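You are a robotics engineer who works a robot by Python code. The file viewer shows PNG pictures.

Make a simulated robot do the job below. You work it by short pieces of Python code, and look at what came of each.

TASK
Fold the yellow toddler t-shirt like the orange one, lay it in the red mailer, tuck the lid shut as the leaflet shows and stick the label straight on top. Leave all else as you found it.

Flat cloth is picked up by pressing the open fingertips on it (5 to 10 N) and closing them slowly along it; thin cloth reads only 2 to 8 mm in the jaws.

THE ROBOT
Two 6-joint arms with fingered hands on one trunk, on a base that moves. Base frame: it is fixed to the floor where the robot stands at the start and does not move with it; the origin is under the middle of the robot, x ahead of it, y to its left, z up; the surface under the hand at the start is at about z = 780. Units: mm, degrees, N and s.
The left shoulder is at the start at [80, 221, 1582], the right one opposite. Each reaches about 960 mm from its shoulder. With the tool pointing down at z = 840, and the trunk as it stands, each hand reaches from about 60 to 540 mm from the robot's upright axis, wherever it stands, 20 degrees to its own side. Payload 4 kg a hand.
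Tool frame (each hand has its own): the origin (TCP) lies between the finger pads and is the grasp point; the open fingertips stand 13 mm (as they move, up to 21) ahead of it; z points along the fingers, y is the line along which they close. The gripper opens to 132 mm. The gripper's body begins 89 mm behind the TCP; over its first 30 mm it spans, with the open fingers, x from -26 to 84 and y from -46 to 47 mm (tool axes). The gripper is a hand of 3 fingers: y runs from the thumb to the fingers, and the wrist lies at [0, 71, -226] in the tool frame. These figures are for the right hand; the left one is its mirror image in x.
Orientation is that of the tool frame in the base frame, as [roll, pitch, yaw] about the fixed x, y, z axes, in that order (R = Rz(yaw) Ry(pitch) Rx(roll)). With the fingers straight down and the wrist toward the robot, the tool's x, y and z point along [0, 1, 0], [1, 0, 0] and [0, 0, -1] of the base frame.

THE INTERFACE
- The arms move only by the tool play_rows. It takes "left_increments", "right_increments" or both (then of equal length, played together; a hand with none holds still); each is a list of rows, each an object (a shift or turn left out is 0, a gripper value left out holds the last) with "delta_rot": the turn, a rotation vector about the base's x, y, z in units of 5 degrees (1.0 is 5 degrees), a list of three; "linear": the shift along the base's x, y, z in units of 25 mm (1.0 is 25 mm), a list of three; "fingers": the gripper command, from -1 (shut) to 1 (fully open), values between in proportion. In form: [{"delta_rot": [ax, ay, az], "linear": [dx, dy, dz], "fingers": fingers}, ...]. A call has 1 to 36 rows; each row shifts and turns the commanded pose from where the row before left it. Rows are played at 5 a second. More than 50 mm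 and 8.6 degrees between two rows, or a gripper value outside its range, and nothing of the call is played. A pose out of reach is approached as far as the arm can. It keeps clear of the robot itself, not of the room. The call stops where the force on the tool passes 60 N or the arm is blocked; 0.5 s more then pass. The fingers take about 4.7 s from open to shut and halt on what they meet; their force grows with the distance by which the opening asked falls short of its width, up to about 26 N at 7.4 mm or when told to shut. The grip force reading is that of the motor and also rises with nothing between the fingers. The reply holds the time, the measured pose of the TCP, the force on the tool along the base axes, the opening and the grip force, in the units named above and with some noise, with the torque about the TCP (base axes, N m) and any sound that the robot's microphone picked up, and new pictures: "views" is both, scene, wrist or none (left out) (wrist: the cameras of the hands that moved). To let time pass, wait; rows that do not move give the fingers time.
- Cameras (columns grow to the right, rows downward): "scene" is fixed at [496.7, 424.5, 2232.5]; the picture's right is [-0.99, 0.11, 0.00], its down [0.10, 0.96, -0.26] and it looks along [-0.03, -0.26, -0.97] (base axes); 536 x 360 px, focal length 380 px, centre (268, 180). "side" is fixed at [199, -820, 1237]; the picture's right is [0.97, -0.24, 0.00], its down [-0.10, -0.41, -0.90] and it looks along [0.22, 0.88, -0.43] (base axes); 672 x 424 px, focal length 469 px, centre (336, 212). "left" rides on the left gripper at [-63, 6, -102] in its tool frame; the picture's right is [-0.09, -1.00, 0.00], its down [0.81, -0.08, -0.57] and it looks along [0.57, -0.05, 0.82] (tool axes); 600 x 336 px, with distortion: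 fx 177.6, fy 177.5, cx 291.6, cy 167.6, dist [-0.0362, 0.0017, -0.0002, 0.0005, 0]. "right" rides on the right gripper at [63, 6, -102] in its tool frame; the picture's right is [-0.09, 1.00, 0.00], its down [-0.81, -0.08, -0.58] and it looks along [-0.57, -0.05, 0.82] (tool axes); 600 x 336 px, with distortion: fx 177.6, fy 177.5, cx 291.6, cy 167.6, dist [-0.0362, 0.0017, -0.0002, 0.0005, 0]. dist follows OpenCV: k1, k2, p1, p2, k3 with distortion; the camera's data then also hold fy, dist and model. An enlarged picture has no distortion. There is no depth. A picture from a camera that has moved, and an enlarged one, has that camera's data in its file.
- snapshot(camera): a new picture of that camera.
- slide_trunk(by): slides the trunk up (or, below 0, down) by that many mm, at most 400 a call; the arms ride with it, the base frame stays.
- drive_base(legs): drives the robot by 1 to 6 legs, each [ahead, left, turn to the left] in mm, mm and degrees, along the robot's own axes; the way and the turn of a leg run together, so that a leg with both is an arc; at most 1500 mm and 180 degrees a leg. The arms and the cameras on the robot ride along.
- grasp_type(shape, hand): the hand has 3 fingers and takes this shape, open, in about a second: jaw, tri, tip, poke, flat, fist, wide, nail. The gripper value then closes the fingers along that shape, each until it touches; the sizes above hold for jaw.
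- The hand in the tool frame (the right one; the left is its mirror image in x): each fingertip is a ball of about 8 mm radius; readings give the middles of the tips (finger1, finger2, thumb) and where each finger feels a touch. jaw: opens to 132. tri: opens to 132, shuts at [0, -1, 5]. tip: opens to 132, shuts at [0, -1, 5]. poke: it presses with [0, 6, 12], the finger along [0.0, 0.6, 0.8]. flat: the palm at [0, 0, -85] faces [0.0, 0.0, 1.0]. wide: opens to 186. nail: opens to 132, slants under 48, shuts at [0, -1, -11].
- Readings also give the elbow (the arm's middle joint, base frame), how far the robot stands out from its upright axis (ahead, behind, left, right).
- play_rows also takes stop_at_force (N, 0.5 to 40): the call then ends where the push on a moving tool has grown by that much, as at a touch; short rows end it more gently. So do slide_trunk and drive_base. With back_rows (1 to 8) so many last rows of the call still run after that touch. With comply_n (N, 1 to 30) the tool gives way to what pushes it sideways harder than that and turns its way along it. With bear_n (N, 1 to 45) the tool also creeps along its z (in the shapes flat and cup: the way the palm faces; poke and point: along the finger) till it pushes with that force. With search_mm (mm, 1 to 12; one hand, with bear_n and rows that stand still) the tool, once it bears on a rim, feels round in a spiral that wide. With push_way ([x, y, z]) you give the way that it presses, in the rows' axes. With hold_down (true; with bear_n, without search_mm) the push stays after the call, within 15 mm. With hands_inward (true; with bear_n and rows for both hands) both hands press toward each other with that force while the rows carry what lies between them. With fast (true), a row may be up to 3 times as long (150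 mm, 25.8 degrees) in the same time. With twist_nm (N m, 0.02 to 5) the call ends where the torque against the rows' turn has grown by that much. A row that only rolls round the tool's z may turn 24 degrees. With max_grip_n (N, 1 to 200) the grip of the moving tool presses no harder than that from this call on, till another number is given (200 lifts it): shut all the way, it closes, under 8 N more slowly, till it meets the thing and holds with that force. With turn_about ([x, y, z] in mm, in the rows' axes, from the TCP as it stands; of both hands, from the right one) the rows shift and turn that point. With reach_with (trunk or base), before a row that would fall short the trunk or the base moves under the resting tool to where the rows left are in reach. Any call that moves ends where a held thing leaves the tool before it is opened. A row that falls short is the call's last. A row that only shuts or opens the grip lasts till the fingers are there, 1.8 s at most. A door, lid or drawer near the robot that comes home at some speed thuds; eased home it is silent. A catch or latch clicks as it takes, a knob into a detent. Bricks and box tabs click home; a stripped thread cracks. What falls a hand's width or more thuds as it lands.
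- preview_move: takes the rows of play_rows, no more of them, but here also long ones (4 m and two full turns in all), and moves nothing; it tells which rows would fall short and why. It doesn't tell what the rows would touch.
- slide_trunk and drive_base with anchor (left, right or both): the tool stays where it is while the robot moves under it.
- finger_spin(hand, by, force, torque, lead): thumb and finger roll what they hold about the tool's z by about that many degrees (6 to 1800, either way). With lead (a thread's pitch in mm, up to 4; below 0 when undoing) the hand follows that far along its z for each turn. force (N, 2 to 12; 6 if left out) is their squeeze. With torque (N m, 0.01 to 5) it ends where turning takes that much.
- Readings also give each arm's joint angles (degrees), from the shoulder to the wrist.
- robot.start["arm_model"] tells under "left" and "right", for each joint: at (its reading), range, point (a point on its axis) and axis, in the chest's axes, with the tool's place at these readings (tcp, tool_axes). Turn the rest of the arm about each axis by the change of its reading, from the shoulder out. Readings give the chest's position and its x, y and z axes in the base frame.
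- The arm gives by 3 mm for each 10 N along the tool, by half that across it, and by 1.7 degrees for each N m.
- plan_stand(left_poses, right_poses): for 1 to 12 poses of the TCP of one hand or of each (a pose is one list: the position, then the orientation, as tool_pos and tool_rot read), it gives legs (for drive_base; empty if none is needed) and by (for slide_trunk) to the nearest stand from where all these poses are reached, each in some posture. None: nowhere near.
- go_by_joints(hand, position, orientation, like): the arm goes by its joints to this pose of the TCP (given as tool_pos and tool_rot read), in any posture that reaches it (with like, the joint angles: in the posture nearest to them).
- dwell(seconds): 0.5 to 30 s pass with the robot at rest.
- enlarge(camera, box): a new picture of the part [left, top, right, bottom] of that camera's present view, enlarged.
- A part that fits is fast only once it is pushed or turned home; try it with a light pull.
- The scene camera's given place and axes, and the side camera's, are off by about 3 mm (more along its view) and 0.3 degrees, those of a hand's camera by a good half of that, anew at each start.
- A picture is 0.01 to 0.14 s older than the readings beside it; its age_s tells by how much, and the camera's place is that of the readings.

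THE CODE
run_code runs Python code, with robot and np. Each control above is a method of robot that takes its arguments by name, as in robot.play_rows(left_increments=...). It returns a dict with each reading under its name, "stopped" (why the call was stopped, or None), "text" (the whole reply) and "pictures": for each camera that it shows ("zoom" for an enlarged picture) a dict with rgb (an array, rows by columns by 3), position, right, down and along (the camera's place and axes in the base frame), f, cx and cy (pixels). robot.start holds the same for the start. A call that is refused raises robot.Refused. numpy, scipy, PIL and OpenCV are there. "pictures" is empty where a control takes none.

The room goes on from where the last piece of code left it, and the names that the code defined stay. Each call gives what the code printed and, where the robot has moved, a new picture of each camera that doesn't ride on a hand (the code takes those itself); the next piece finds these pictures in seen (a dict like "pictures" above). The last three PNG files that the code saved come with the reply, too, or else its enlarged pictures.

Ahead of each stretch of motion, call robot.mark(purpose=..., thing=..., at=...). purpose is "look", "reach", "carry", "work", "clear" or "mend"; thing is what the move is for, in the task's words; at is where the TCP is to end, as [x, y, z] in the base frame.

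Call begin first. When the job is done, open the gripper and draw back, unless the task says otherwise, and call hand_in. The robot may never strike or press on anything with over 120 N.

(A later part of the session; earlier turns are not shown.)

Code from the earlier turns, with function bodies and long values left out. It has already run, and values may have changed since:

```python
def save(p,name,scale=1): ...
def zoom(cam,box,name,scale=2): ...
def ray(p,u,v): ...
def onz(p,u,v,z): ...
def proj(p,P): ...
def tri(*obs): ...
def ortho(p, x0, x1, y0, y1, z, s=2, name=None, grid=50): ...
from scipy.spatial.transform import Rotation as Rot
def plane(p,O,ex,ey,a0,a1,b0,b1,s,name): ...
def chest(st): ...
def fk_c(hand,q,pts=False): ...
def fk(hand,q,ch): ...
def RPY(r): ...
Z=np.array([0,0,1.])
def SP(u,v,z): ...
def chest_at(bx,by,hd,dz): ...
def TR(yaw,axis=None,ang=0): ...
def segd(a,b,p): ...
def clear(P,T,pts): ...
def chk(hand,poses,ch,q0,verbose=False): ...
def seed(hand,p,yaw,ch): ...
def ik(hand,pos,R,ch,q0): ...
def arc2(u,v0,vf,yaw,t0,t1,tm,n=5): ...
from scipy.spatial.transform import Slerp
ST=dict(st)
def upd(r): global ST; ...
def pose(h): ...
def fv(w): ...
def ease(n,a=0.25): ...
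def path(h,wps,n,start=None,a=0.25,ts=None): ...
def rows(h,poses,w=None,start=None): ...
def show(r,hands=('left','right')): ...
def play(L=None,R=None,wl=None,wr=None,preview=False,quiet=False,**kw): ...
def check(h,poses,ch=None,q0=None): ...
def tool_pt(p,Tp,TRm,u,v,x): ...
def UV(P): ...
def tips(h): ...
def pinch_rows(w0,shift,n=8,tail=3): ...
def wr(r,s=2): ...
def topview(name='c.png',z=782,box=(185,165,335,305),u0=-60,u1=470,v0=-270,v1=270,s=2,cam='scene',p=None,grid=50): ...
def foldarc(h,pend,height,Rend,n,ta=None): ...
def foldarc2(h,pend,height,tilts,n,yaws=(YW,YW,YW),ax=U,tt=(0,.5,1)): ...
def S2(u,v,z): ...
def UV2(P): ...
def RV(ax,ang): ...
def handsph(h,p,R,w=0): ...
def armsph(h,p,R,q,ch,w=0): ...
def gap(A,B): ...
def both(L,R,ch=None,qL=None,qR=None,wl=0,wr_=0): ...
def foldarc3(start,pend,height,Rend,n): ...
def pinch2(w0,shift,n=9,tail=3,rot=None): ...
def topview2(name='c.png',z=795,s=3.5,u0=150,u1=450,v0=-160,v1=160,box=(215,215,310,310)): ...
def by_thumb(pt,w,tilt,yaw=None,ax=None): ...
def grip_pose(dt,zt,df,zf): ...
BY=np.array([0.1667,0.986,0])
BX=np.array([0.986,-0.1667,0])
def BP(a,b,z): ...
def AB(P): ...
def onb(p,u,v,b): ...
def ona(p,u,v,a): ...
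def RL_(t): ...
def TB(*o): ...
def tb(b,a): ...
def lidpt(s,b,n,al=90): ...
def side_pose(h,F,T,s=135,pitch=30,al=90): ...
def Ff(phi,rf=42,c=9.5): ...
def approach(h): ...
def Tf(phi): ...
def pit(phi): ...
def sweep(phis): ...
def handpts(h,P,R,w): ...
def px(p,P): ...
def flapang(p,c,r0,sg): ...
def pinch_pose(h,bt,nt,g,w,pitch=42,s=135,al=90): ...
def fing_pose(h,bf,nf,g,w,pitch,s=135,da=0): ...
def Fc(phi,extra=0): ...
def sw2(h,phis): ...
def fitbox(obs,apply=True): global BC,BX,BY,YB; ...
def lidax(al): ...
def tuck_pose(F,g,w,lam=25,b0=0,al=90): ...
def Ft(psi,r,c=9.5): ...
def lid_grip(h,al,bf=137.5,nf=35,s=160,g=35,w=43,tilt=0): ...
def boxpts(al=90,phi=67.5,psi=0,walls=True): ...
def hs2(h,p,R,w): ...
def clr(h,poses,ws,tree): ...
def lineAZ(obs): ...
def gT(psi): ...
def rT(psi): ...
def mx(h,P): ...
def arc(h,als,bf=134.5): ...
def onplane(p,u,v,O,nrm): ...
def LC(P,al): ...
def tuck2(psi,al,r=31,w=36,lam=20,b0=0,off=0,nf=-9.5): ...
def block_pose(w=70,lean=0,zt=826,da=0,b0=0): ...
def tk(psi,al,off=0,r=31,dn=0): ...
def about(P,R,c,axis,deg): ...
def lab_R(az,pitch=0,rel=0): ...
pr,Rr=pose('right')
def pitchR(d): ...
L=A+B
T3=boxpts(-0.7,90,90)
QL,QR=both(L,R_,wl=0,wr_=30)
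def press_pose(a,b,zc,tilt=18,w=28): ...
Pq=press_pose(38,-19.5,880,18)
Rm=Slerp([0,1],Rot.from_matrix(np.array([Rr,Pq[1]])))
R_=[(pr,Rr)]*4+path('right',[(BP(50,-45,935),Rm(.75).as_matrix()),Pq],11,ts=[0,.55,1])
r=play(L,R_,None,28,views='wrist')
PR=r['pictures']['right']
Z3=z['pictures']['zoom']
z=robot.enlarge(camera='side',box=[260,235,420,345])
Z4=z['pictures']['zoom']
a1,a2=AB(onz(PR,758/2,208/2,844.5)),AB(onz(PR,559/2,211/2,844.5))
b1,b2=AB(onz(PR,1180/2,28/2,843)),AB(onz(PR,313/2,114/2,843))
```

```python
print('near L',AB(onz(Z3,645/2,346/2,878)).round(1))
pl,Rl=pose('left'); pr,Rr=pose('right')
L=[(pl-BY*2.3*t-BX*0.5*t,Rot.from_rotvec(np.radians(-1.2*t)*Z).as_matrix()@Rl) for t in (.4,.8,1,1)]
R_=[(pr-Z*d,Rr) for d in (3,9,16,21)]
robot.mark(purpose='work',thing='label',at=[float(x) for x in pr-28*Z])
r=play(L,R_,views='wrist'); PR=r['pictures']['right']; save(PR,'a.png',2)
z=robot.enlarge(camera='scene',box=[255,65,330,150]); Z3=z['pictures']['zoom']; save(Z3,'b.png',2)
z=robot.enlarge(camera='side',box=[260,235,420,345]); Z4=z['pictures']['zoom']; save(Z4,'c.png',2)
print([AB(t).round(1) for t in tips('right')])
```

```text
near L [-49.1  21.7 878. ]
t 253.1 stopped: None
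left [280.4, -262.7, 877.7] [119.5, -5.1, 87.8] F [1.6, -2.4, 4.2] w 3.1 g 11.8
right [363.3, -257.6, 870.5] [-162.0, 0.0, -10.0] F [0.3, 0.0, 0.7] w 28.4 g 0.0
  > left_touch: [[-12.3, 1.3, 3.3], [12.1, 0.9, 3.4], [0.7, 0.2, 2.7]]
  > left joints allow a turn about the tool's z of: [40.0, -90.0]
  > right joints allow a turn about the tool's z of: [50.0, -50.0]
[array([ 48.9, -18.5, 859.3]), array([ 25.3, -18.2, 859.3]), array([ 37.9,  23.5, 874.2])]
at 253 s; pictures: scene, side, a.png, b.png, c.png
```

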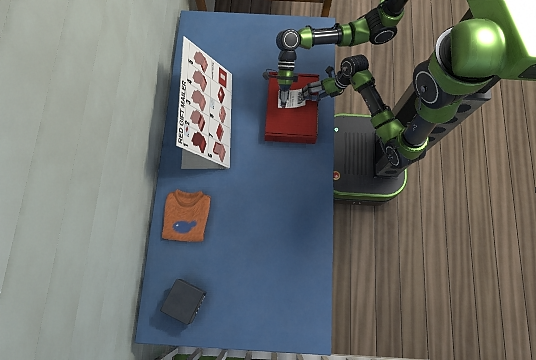

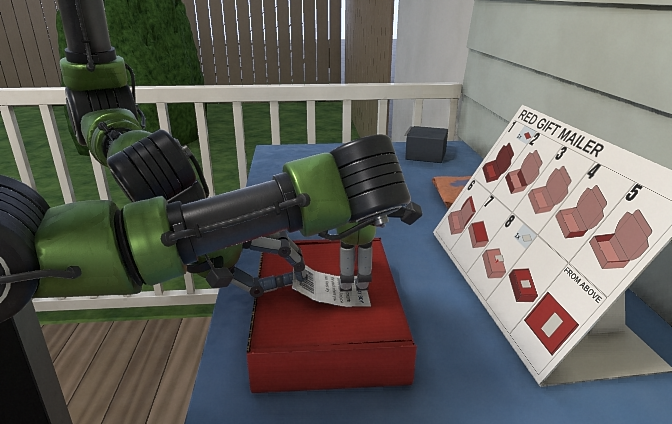

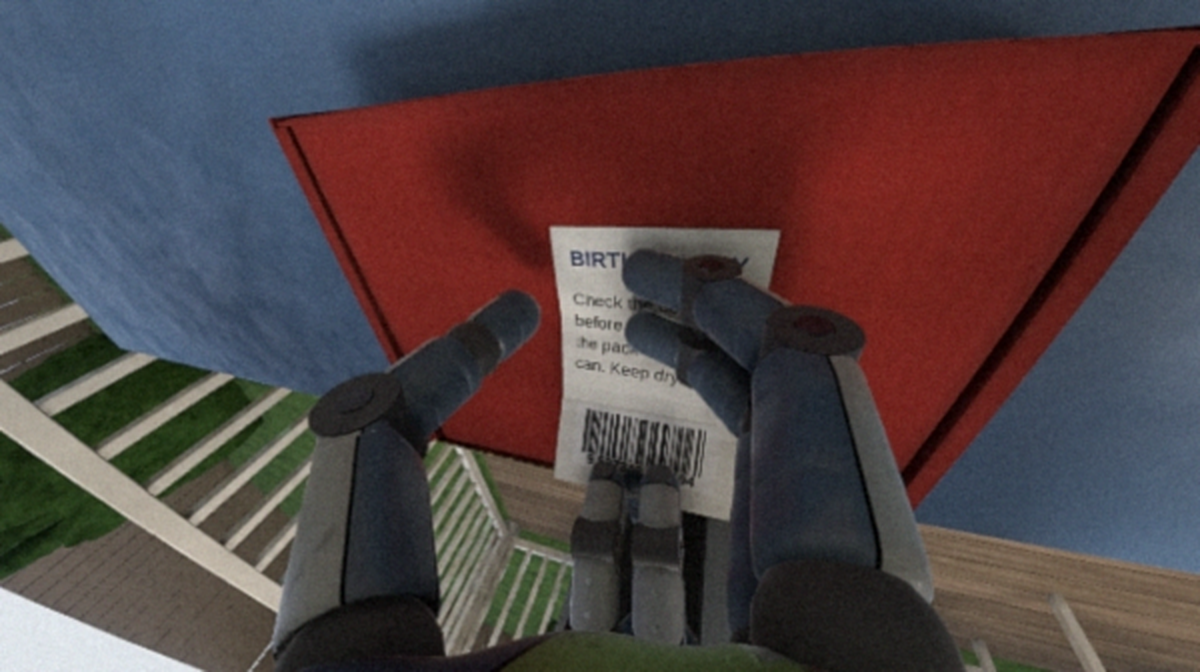

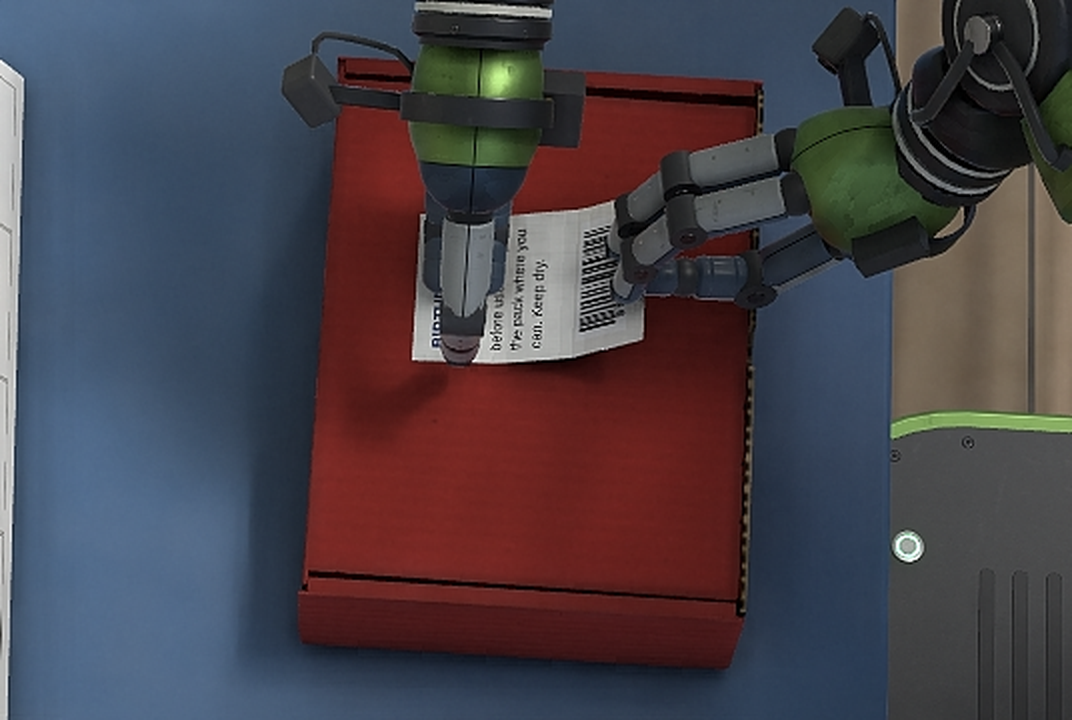

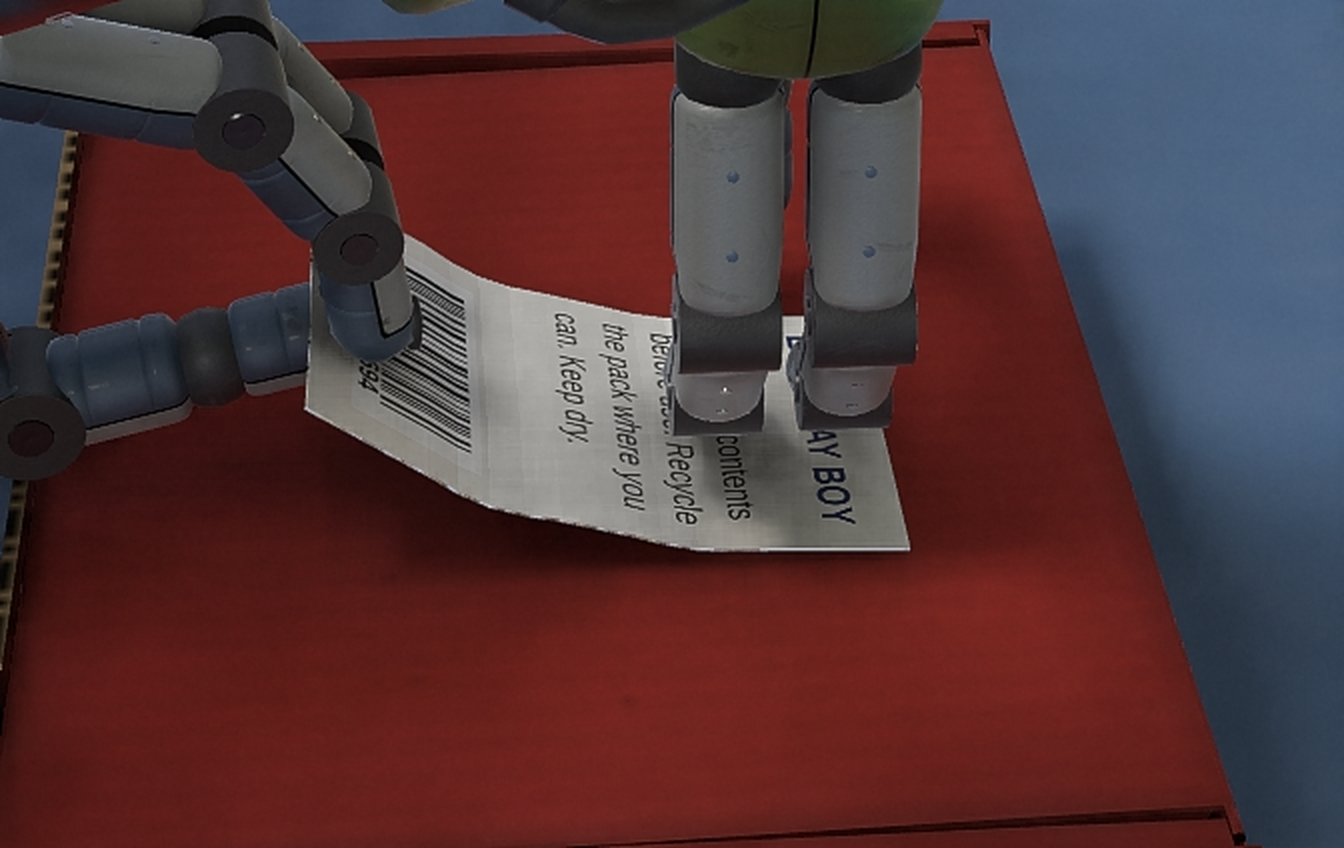

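```python
print('scene',AB(onz(Z3,420/2,214/2,844.5)).round(1),AB(onz(Z3,412/2,360/2,844.5)).round(1))
pr,Rr=pose('right')
R_=[(pr-Z*d,Rr) for d in (2.5,4.5,6,7.5,9,10.5,12,13.5)]
r=play(None,R_,stop_at_force=8)
print([AB(t).round(1) for t in tips('right')]); print(r['text'][:200])
```

```text
scene [ 58.3 -56.7 844.5] [ 57.6  19.5 844.5]
t 255.1 stopped: stopped in row 7 (right hand): the force on the tool changed by as much as was asked; the commanded pose now lies on the row's line, as far along as the tool got
left [280.4, -262.8, 877.3] [119.5, -5.2, 87.8] F [2.0, -2.6, 3.8] w 3.1 g 11.9
right [363.0, -257.7, 865.5] [-162.0, -0.1, -10.0] F [0.3, 0.0, 3.4] w 27.9 g 0.0
  > left_touch: [[-12.4, 1.1, 3.5], [12.4, 1.4, 3.3], [-0.8, 0.0, 2.9]]
  > right_touch: [[15.5, 20.1, 14.3], -, -]
  > right joints allow a turn about the tool's z of: [50.0, -50.0]
  > stopped in row 7 (right hand): the force on the tool changed by as much as was asked; the commanded pose now lies on the row's line, as far along as the tool got
[array([ 50.2, -17.6, 855. ]), array([ 25.1, -18.4, 854.2]), array([ 37.7,  23.3, 869.2])]
time_s: 255.1
left_tool_pos: [280.4, -262.8, 877.3]
left_tool_rot: [119.5, -5.2, 87.8]
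left_wrist_force: [2.0, -2.6, 3.8]
left_ft_torque: [0.22, 0.71, 0.28]
left_grip_width: 3.1
left_grasp_force: 11.9
at 255 s; pictures: scene, side
```

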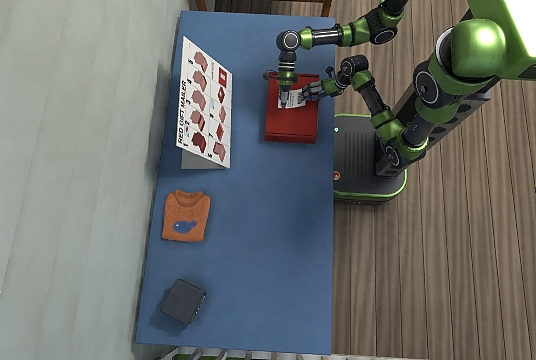

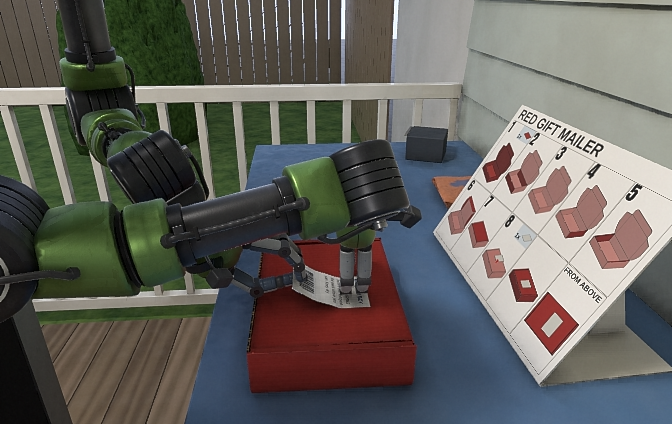

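```python
pl,Rl=pose('left'); pr,Rr=pose('right')
L=[(pl,Rl)]*2+[(pl+2*Z*1,Rl),(pl+2*Z,Rl)]+[(pl-BX*d+Z*h_,Rl) for d,h_ in ((4,2),(11,2),(20,3),(30,5),(40,8),(48,11),(52,13))]
R_=[(pr-Z*1.5,Rr)]*len(L)
wl=[0,6,10,14]+[14]*7
clr('left',L,wl,T3); both(L,R_,wl=14,wr_=28)
robot.mark(purpose='clear',thing='label',at=[float(x) for x in L[-1][0]])
r=play(L,R_,wl,None,views='wrist'); PR=r['pictures']['right']; save(PR,'a.png',2)
z=robot.enlarge(camera='scene',box=[255,65,330,150]); Z3=z['pictures']['zoom']; save(Z3,'b.png',2)
z=robot.enlarge(camera='side',box=[240,235,420,350]); Z4=z['pictures']['zoom']; save(Z4,'c.png',2)
```

```text
left 7th1 6th1 8th1 7th1 8th1 7th1 9th1 11th2 15th2 19th2 22th2
left err 0.0 lidclear 148 min [-70. -17.   0. 110. -21. -98.  65.] max [-60. -14.   0. 115. -21. -93.  74.] maxstep 2.0
right err 0.0 lidclear 1 min [-16.   2.   0.  95.  56. -81. 105.] max [-16.   2.   0.  95.  56. -81. 105.] maxstep 0.0
gap (36, 4, 16) 0
t 258.2 stopped: None
left [228.7, -253.9, 890.2] [119.5, -5.1, 87.8] F [2.0, -2.8, 3.6] w 13.8 g 0.1
right [362.7, -257.4, 865.4] [-162.1, -0.1, -10.0] F [-2.2, 0.4, 7.3] w 28.2 g 0.1
  > left_touch: [-, -, [0.2, -2.9, 1.0]]
  > right_touch: [[15.8, 21.4, 14.0], [-6.7, 21.2, 15.7], -]
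  > left joints allow a turn about the tool's z of: [30.0, -80.0]
  > right joints allow a turn about the tool's z of: [50.0, -50.0]
at 258 s; pictures: scene, side, a.png, b.png, c.png
```

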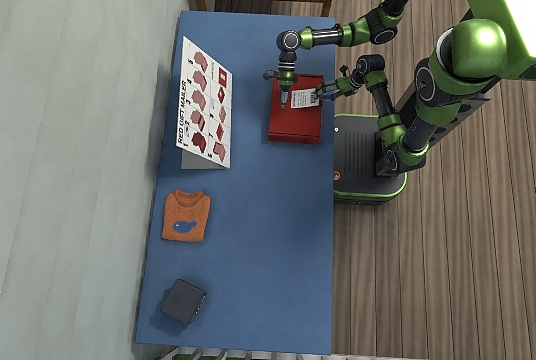

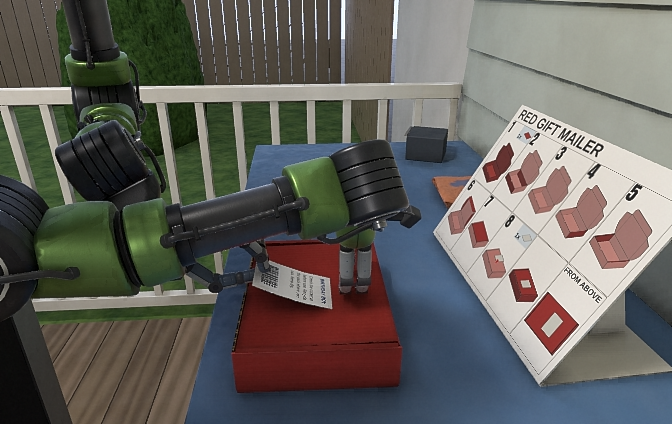

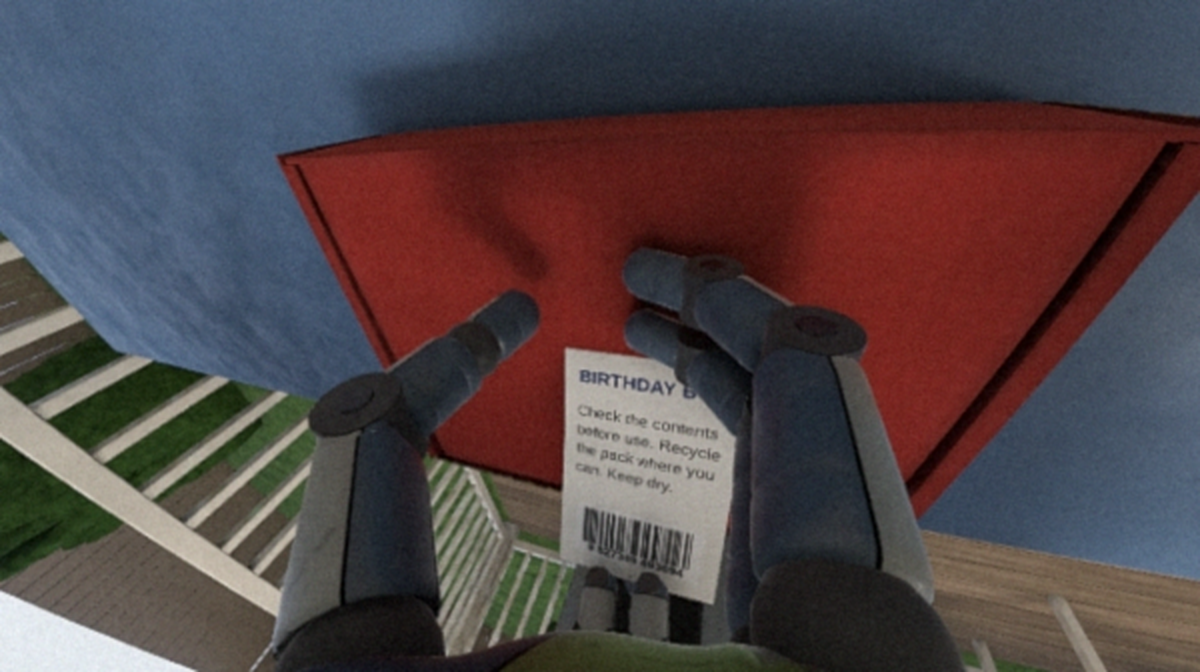

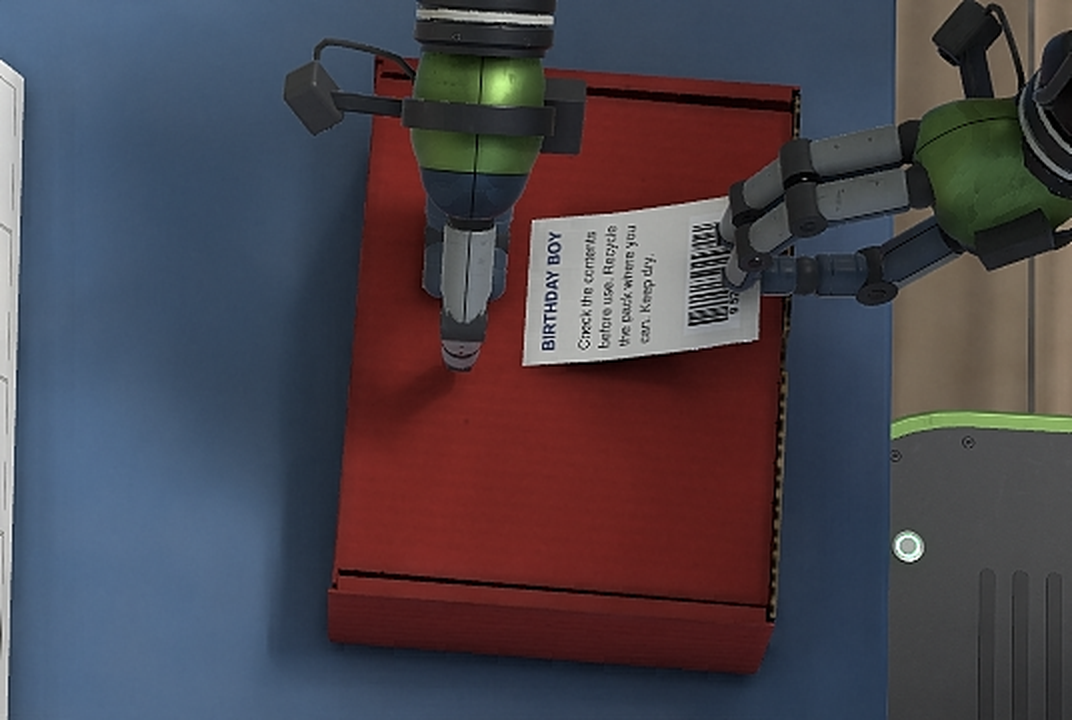

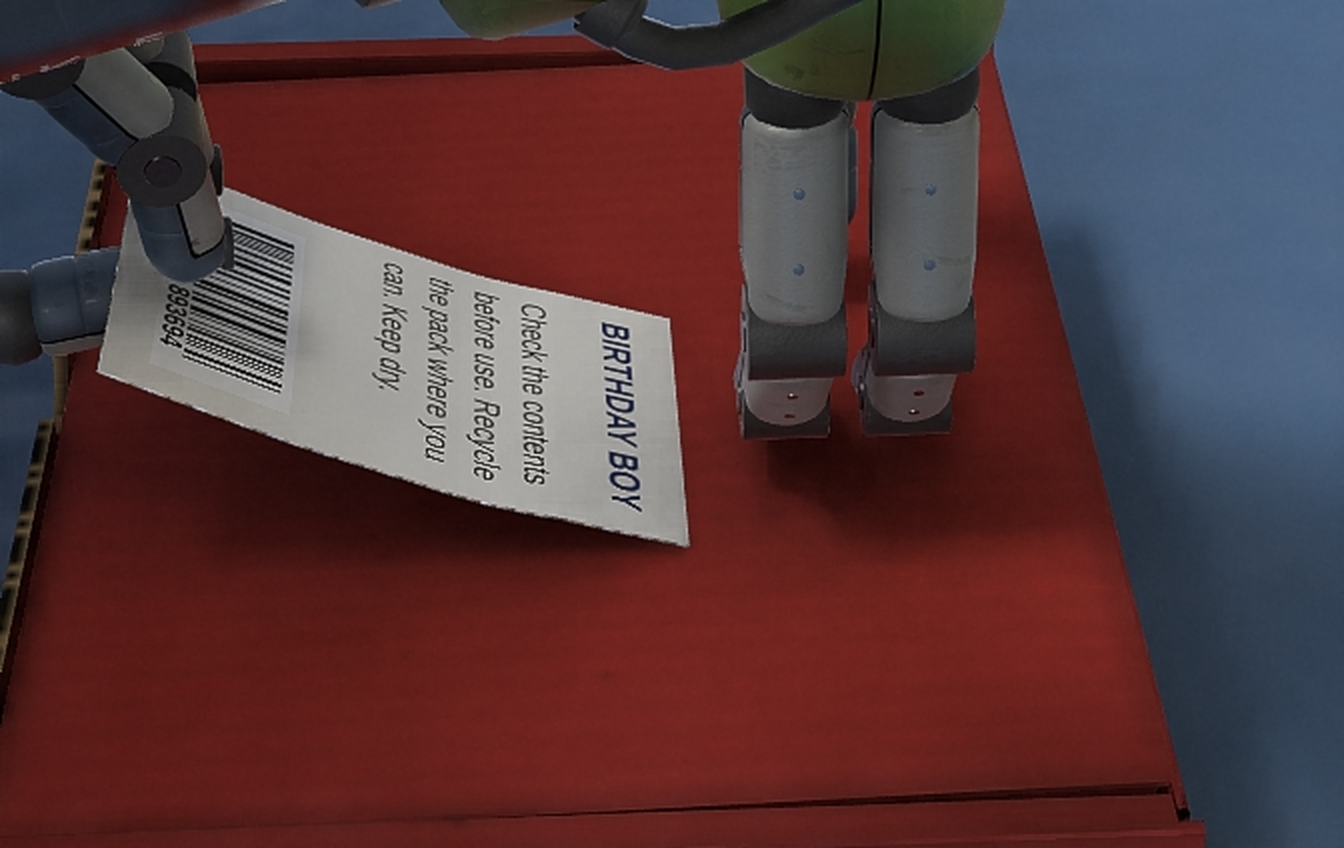

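```python
print(ST['left_fingertips'],ST['right_fingertips']); print(r['text'])
fitbox([(onz(Z3,u/2,v/2,843),m) for (u,v),m in (((376,58),(102.5,-139)),((801,86),(-102.5,-139)),((775,625),(-102.5,139)),((329,589),(102.5,139)))])
print('far',TB((Z3,531,219,2),(Z4,690,546,2)),TB((Z3,523,365,2),(Z4,670,318,2)))
for nm,(u,v) in dict(near=(98,372),h1=(296,447),h2=(492,507),far=(690,546)).items(): print(nm,AB(onb(Z4,u/2,v/2,-56)).round(1))
print([AB(t).round(1) for t in tips('left')],[AB(t).round(1) for t in tips('right')])
z=robot.enlarge(camera='left',box=[230,70,400,230]); save(z['pictures']['zoom'],'a.png',2)
z=robot.enlarge(camera='side',box=[235,255,295,300]); save(z['pictures']['zoom'],'b.png',2)
```

```text
[[-12.2, 11.9, 3.5], [12.6, 12.4, 4.0], [0.8, -10.5, 1.9]] [[11.6, 21.6, 5.1], [-12.5, 21.6, 4.8], [0.0, -22.7, 3.5]]
time_s: 258.2
left_tool_pos: [228.7, -253.9, 890.2]
left_tool_rot: [119.5, -5.1, 87.8]
left_wrist_force: [2.0, -2.8, 3.6]
left_ft_torque: [0.25, 0.69, 0.33]
left_grip_width: 13.8
left_grasp_force: 0.1
left_shape: jaw
left_fingertips: [[-12.2, 11.9, 3.5], [12.6, 12.4, 4.0], [0.8, -10.5, 1.9]]
left_touch: [-, -, [0.2, -2.9, 1.0]]
left_joint angles: [-70.6, -17.0, 0.0, 114.9, -21.4, -98.0, 74.4]
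left_elbow: [9.0, 76.0, 1053.0]
right_tool_pos: [362.7, -257.4, 865.4]
right_tool_rot: [-162.1, -0.1, -10.0]
right_wrist_force: [-2.2, 0.4, 7.3]
right_ft_torque: [-0.11, 0.02, -0.01]
right_grip_width: 28.2
right_grasp_force: 0.1
right_shape: jaw
right_fingertips: [[11.6, 21.6, 5.1], [-12.5, 21.6, 4.8], [0.0, -22.7, 3.5]]
right_touch: [[15.8, 21.4, 14.0], [-6.7, 21.2, 15.7], -]
right_joint angles: [-15.6, 1.9, 0.0, 96.0, 55.6, -81.0, 105.2]
right_elbow: [-4.0, -426.0, 1049.0]
left joints allow a turn about the tool's z of: [30.0, -80.0]
right joints allow a turn about the tool's z of: [50.0, -50.0]
trunk travel left (down, up): [-675.0, 165.0]
robot x, y, heading: [-94.6, -198.0, -10.0]
stands out: [550.0, 290.0, 360.0, 310.0]
chest position: [-94.8, -200.3, 1422.3]
chest axes: [[0.9853, -0.171, -0.0004], [0.171, 0.9853, 0.0], [0.0004, 0.0, 1.0]]
centre [ 309.9 -249.1] yaw -10.74 shift [-16.2  -0. ] res [[-0.5, -0.9], [0.6, 0.5], [0.5, -0.4], [-0.6, 0.8]]
far (array([ 21.7, -58.3, 842.4]), [0.7, 0.7]) (array([ 20.9,  18. , 842.5]), [0.4, 0.4])
near [-85.3 -56.  883.4]
h1 [-50.8 -56.  865.8]
h2 [-15.5 -56.  851. ]
far [ 21.1 -56.  840.7]
[array([-68.1, -31.2, 897.7]), array([-71.1,  -6.7, 900.1]), array([-82.6, -18.6, 880.2])] [array([ 65.3, -17.1, 853.9]), array([ 41.2, -17.5, 854.2]), array([ 53.2,  24.4, 869. ])]
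at 258 s; pictures: a.png, b.png
```

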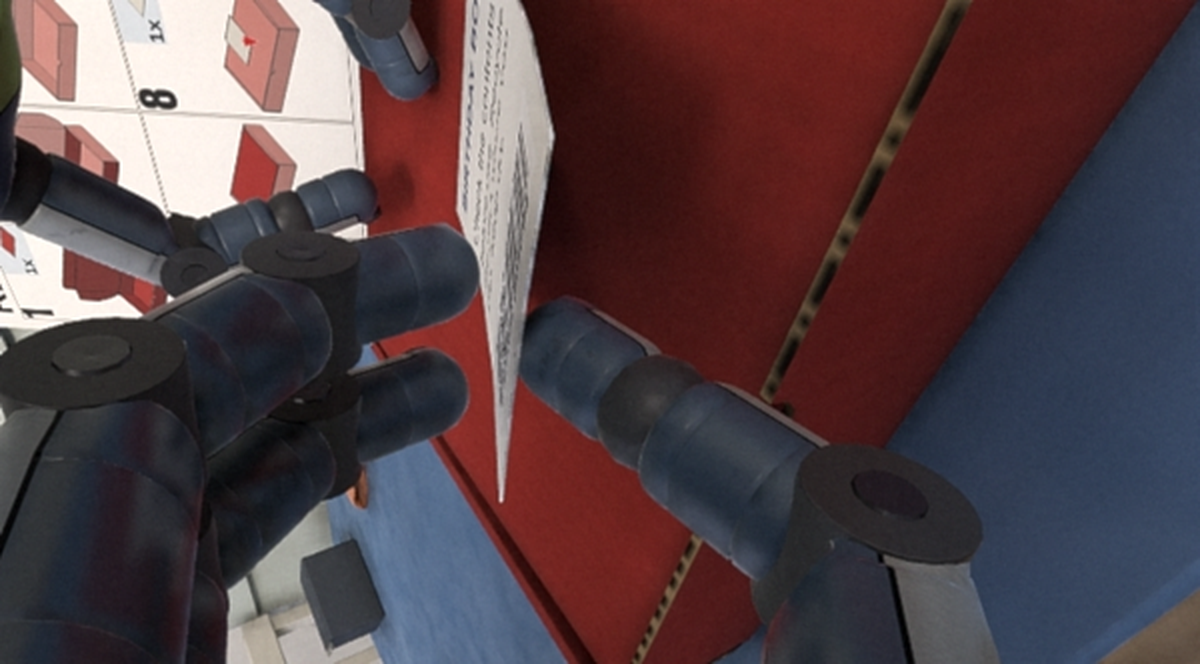

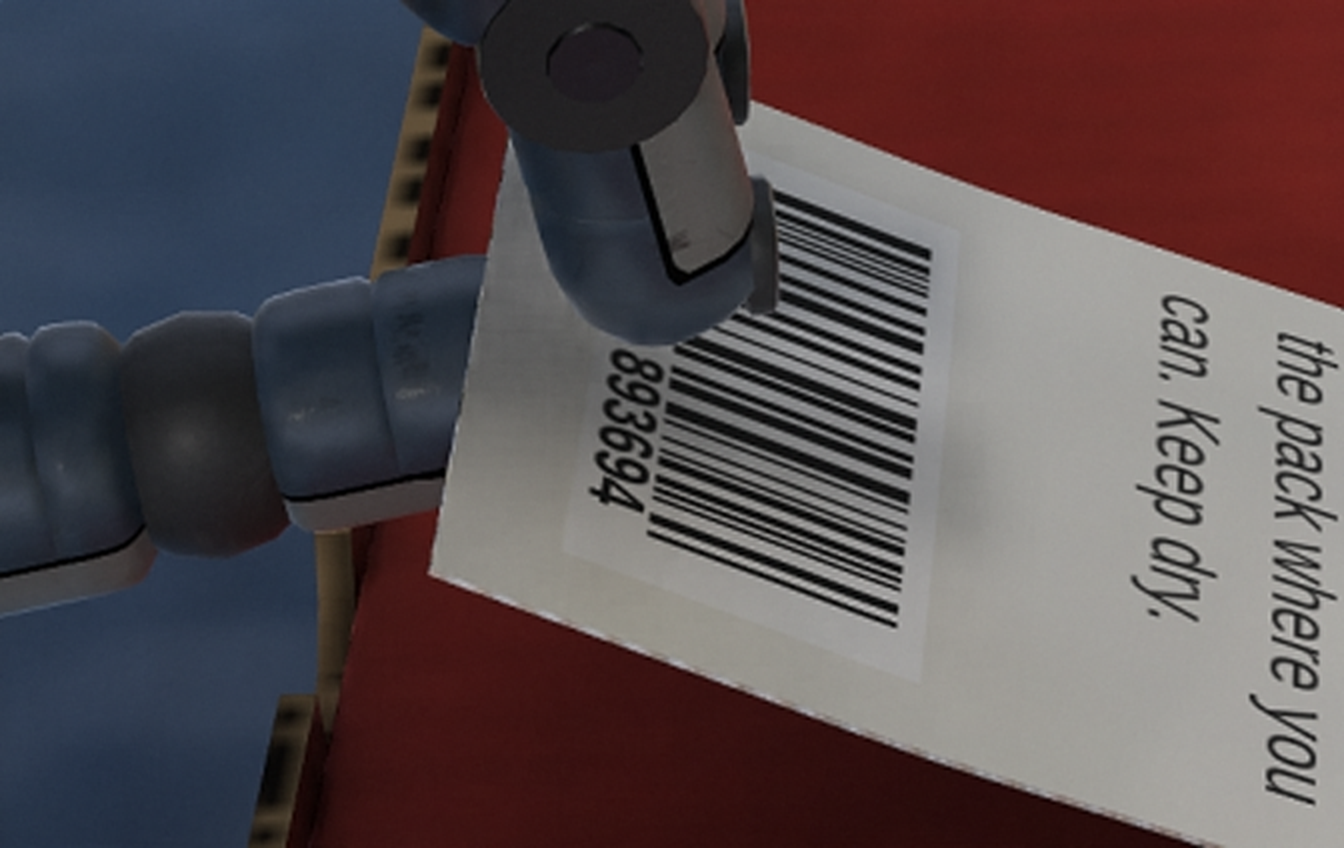

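```python
pl,Rl=pose('left'); pr,Rr=pose('right')
print(AB(pl))
Pq=press_pose(38,-19.5,868,18)
robot.mark(purpose='mend',thing='label',at=[float(x) for x in pl])
R_=path('right',[(pr+12*Z-3*BX,Rr),Pq],5,ts=[0,.55,1])
r=play([(pl,Rl)]*5,R_,[8,3,0,0,0],None,max_grip_n=8)
print(ST['left_fingertips'])
z=robot.enlarge(camera='scene',box=[255,65,330,150]); Z3=z['pictures']['zoom']; save(Z3,'b.png',2)
z=robot.enlarge(camera='side',box=[240,235,420,350]); Z4=z['pictures']['zoom']; save(Z4,'c.png',2)
```

```text
[-78.8 -19.8 890.2]
t 259.9 stopped: None
left [229.4, -254.1, 890.0] [119.5, -5.1, 87.8] F [1.6, -2.5, 3.5] w 7.3 g 8.2
right [347.7, -257.1, 877.1] [-162.0, 0.1, -10.6] F [0.5, -0.3, -0.1] w 28.2 g 0.1
  > left_touch: [[-11.2, 0.8, 2.7], [11.9, 2.2, 2.4], [-0.1, 1.7, 3.0]]
  > left joints allow a turn about the tool's z of: [30.0, -80.0]
  > right joints allow a turn about the tool's z of: [50.0, -50.0]
[[-12.3, 7.7, 3.5], [12.2, 9.0, 4.5], [-0.4, -7.3, 1.4]]
at 260 s; pictures: scene, side, b.png, c.png
```

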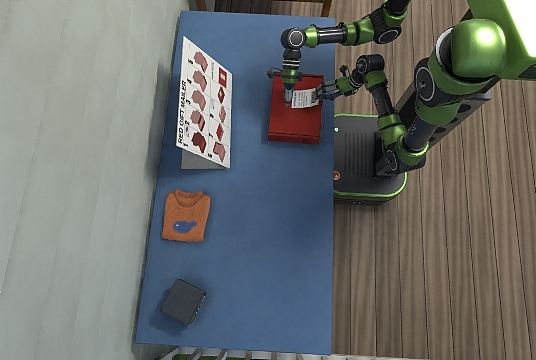

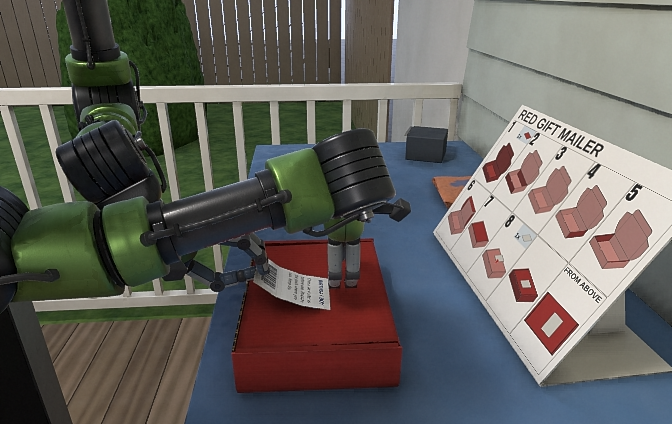

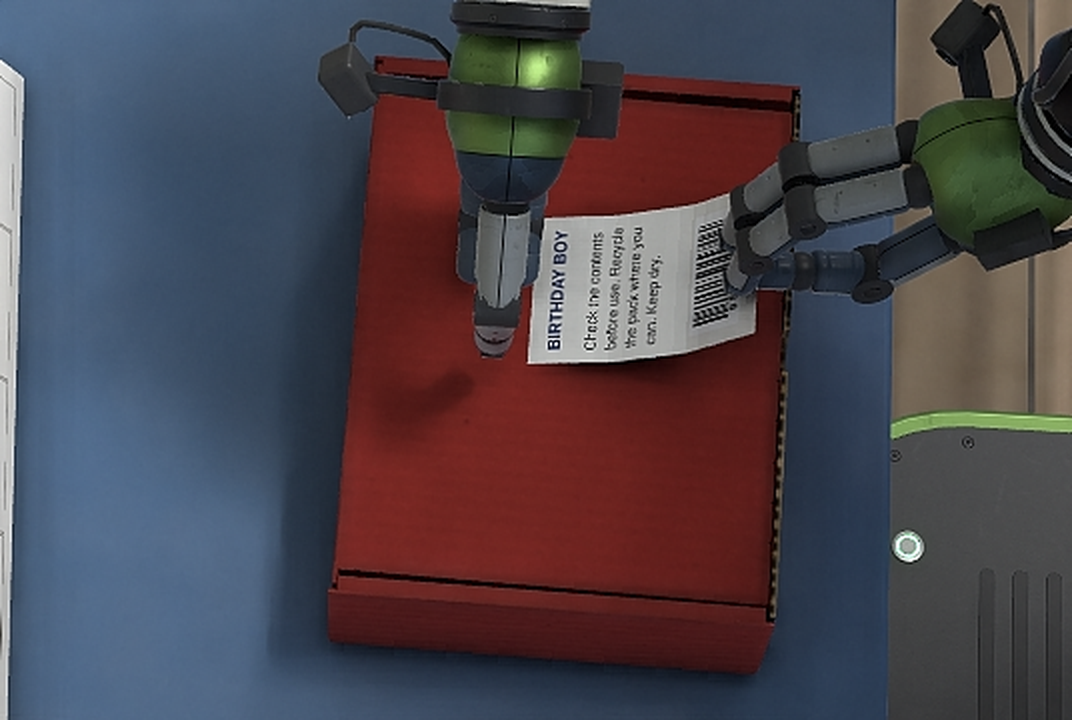

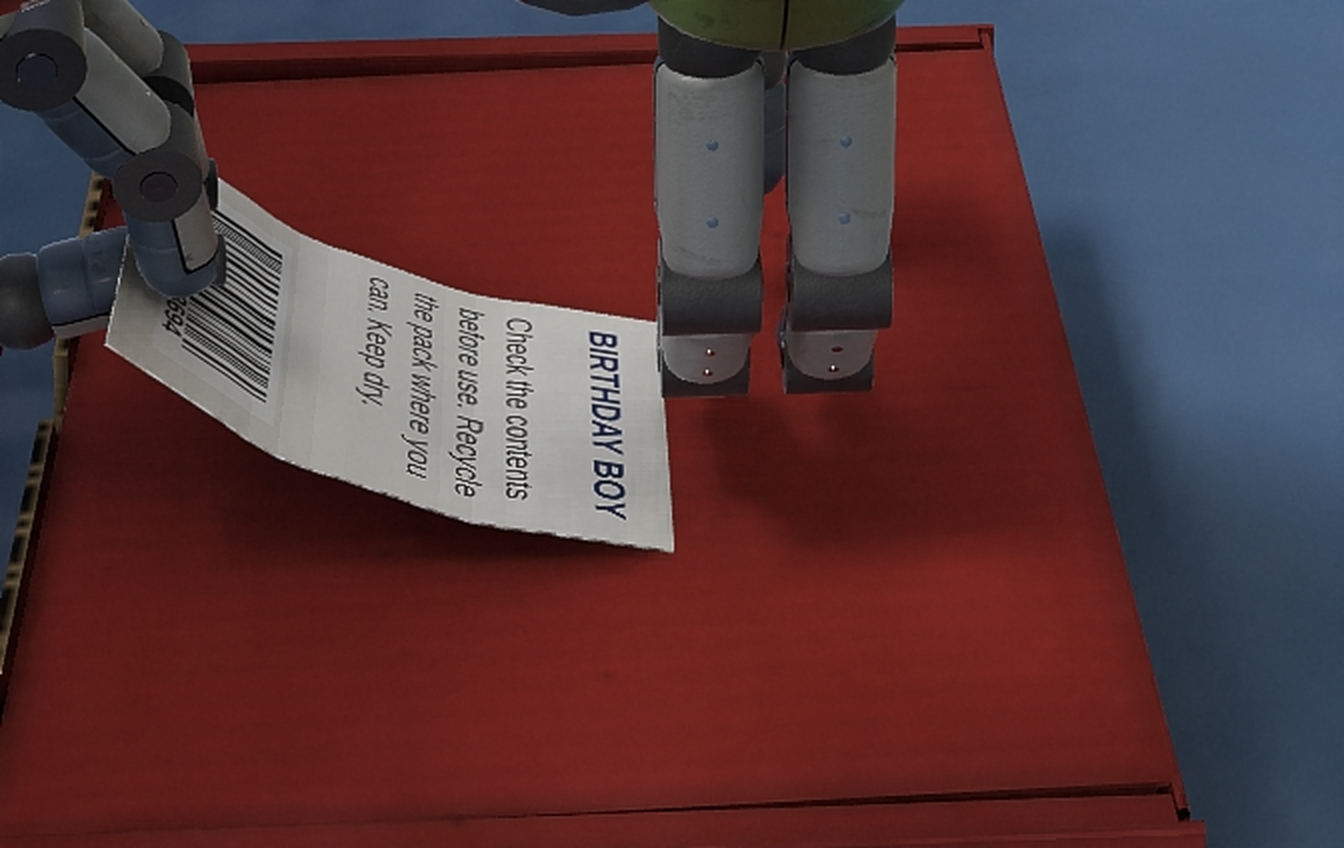

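```python
fl=AB(onz(Z3,528/2,363/2,843.3)); fr=AB(onz(Z4,675/2,552/2,842.3)); nl=AB(onz(Z3,755/2,334/2,891)); print(fl.round(1),fr.round(1),nl.round(1))
print('h1',TB((Z3,688,354,2),(Z4,293,232,2)),TB((Z3,694,204,2),(Z4,278,458,2)))
pl,Rl=pose('left'); print(AB(pl))
Re=Rot.from_rotvec(np.radians(-0.6)*Z).as_matrix()@Rl
Pe=BP(-42.9,AB(pl)[1]+1.0,877.7)
L=path('left',[((pl+Pe)/2+6*Z,Slerp([0,1],Rot.from_matrix(np.array([Rl,Re])))(.6).as_matrix()),(Pe,Re)],8)
robot.mark(purpose='mend',thing='label',at=[float(x) for x in Pe])
r=play(L,None)
z=robot.enlarge(camera='scene',box=[255,65,330,150]); Z3=z['pictures']['zoom']; save(Z3,'b.png',2)
z=robot.enlarge(camera='side',box=[240,235,420,350]); Z4=z['pictures']['zoom']; save(Z4,'c.png',2)
r=robot.snapshot(camera='right'); PR=r['pictures']['right']; save(PR,'a.png',2)
```

```text
[ 19.   17.2 843.3] [ 18.2 -59.8 842.3] [-82.   17.7 891. ]
h1 (array([-54.8,  17.6, 866. ]), [0.7, 0.7]) (array([-53.3, -59.6, 866. ]), [0.5, 0.5])
[-78.1 -19.9 890. ]
t 261.8 stopped: None
left [263.8, -259.0, 877.7] [119.6, -5.2, 87.3] F [0.9, -2.4, 4.4] w 7.1 g 7.8
right [347.7, -257.2, 877.3] [-162.0, 0.1, -10.6] F [0.5, -0.2, -0.2] w 28.2 g 0.0
  > left_touch: [[-11.0, 1.2, 1.8], [12.2, 1.6, 2.9], [-0.2, 1.8, 2.6]]
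  > left joints allow a turn about the tool's z of: [40.0, -90.0]
at 262 s; pictures: scene, side, b.png, c.png, a.png
```

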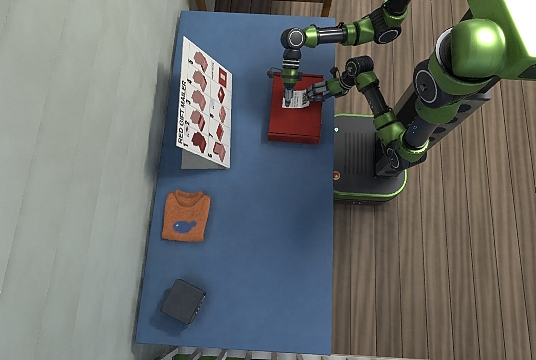

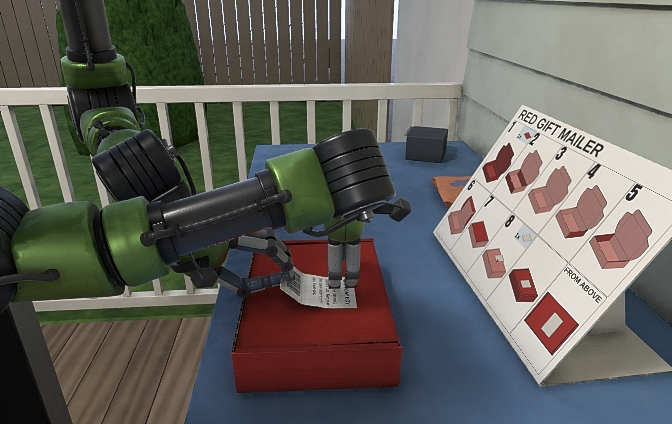

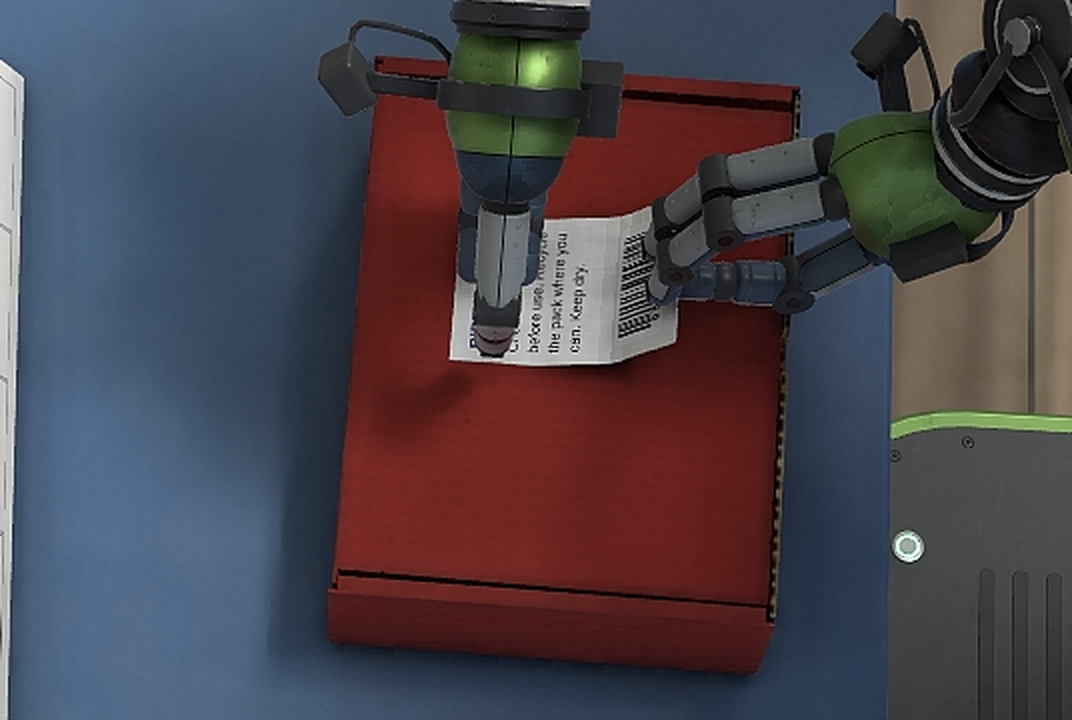

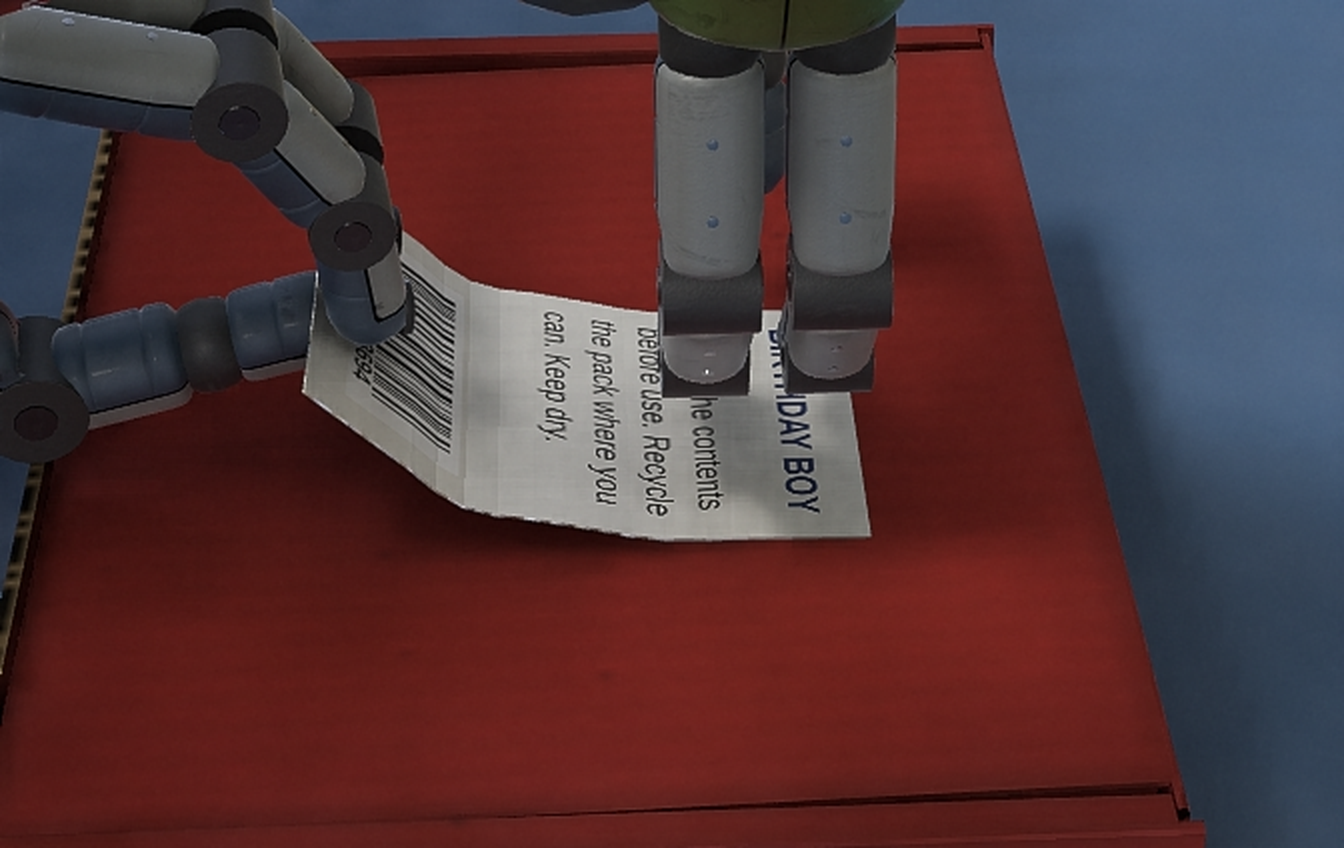

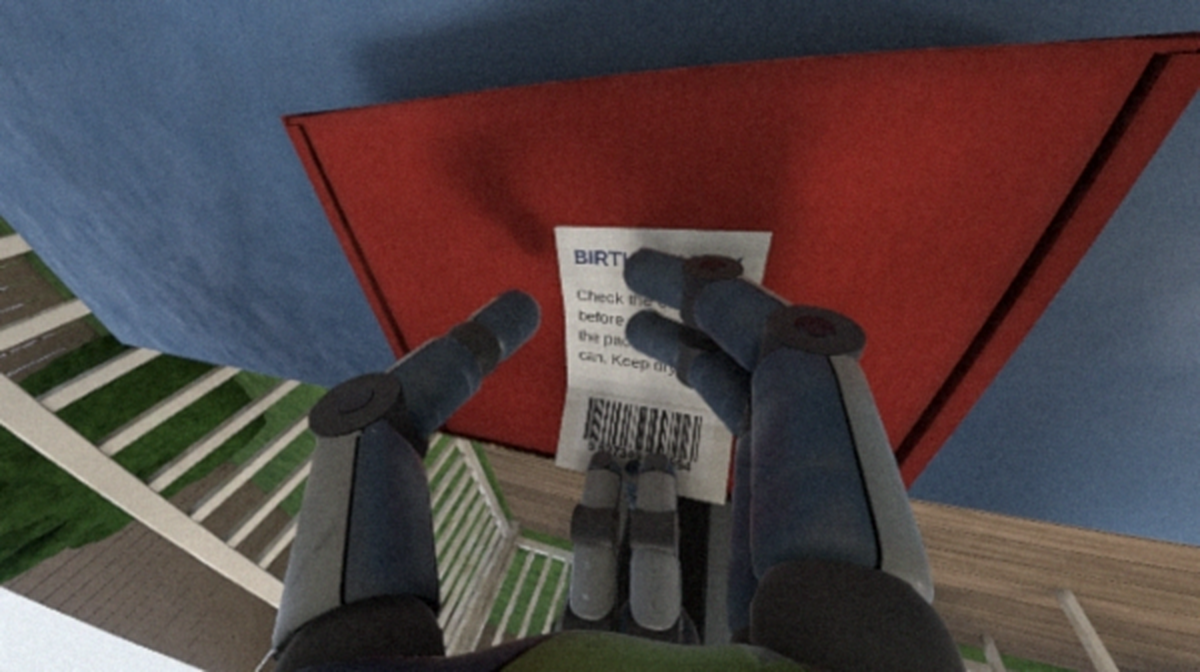

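```python
print('scene',AB(onz(Z3,450/2,360/2,843.5)).round(1),'side',AB(onz(Z4,871/2,536/2,843)).round(1),'h2',AB(onz(Z4,668/2,541/2,843)).round(1),'h1',TB((Z3,617,216,2),(Z4,468,508,2)))
a1,a2=AB(onz(PR,772/2,232/2,846)),AB(onz(PR,555/2,227/2,846)); b1,b2=AB(onz(PR,1130/2,38/2,846)),AB(onz(PR,330/2,113/2,846))
print('wrist label',a1.round(1),a2.round(1),np.degrees(np.arctan2(-(a2-a1)[0],(a2-a1)[1])).round(2),'box',b1.round(1),b2.round(1),np.degrees(np.arctan2(-(b2-b1)[0],(b2-b1)[1])).round(2))
print([AB(t).round(1) for t in tips('right')])
```

```text
scene [ 55.7  18.7 843.5] side [ 54.8 -57.9 843. ] h2 [ 17.  -57.3 843. ] h1 (array([-18.9, -57.9, 852.3]), [1.0, 1.0])
wrist label [ 57.3 -58.3 846. ] [ 57.5  19.2 846. ] -0.12 box [ 104.2 -123.5  846. ] [104.5 112.1 846. ] -0.07
[array([ 50.3, -19.8, 865.8]), array([ 26.2, -20. , 866.1]), array([ 38.6,  21.8, 881. ])]
at 262 s; pictures: none, as the robot has not moved
```

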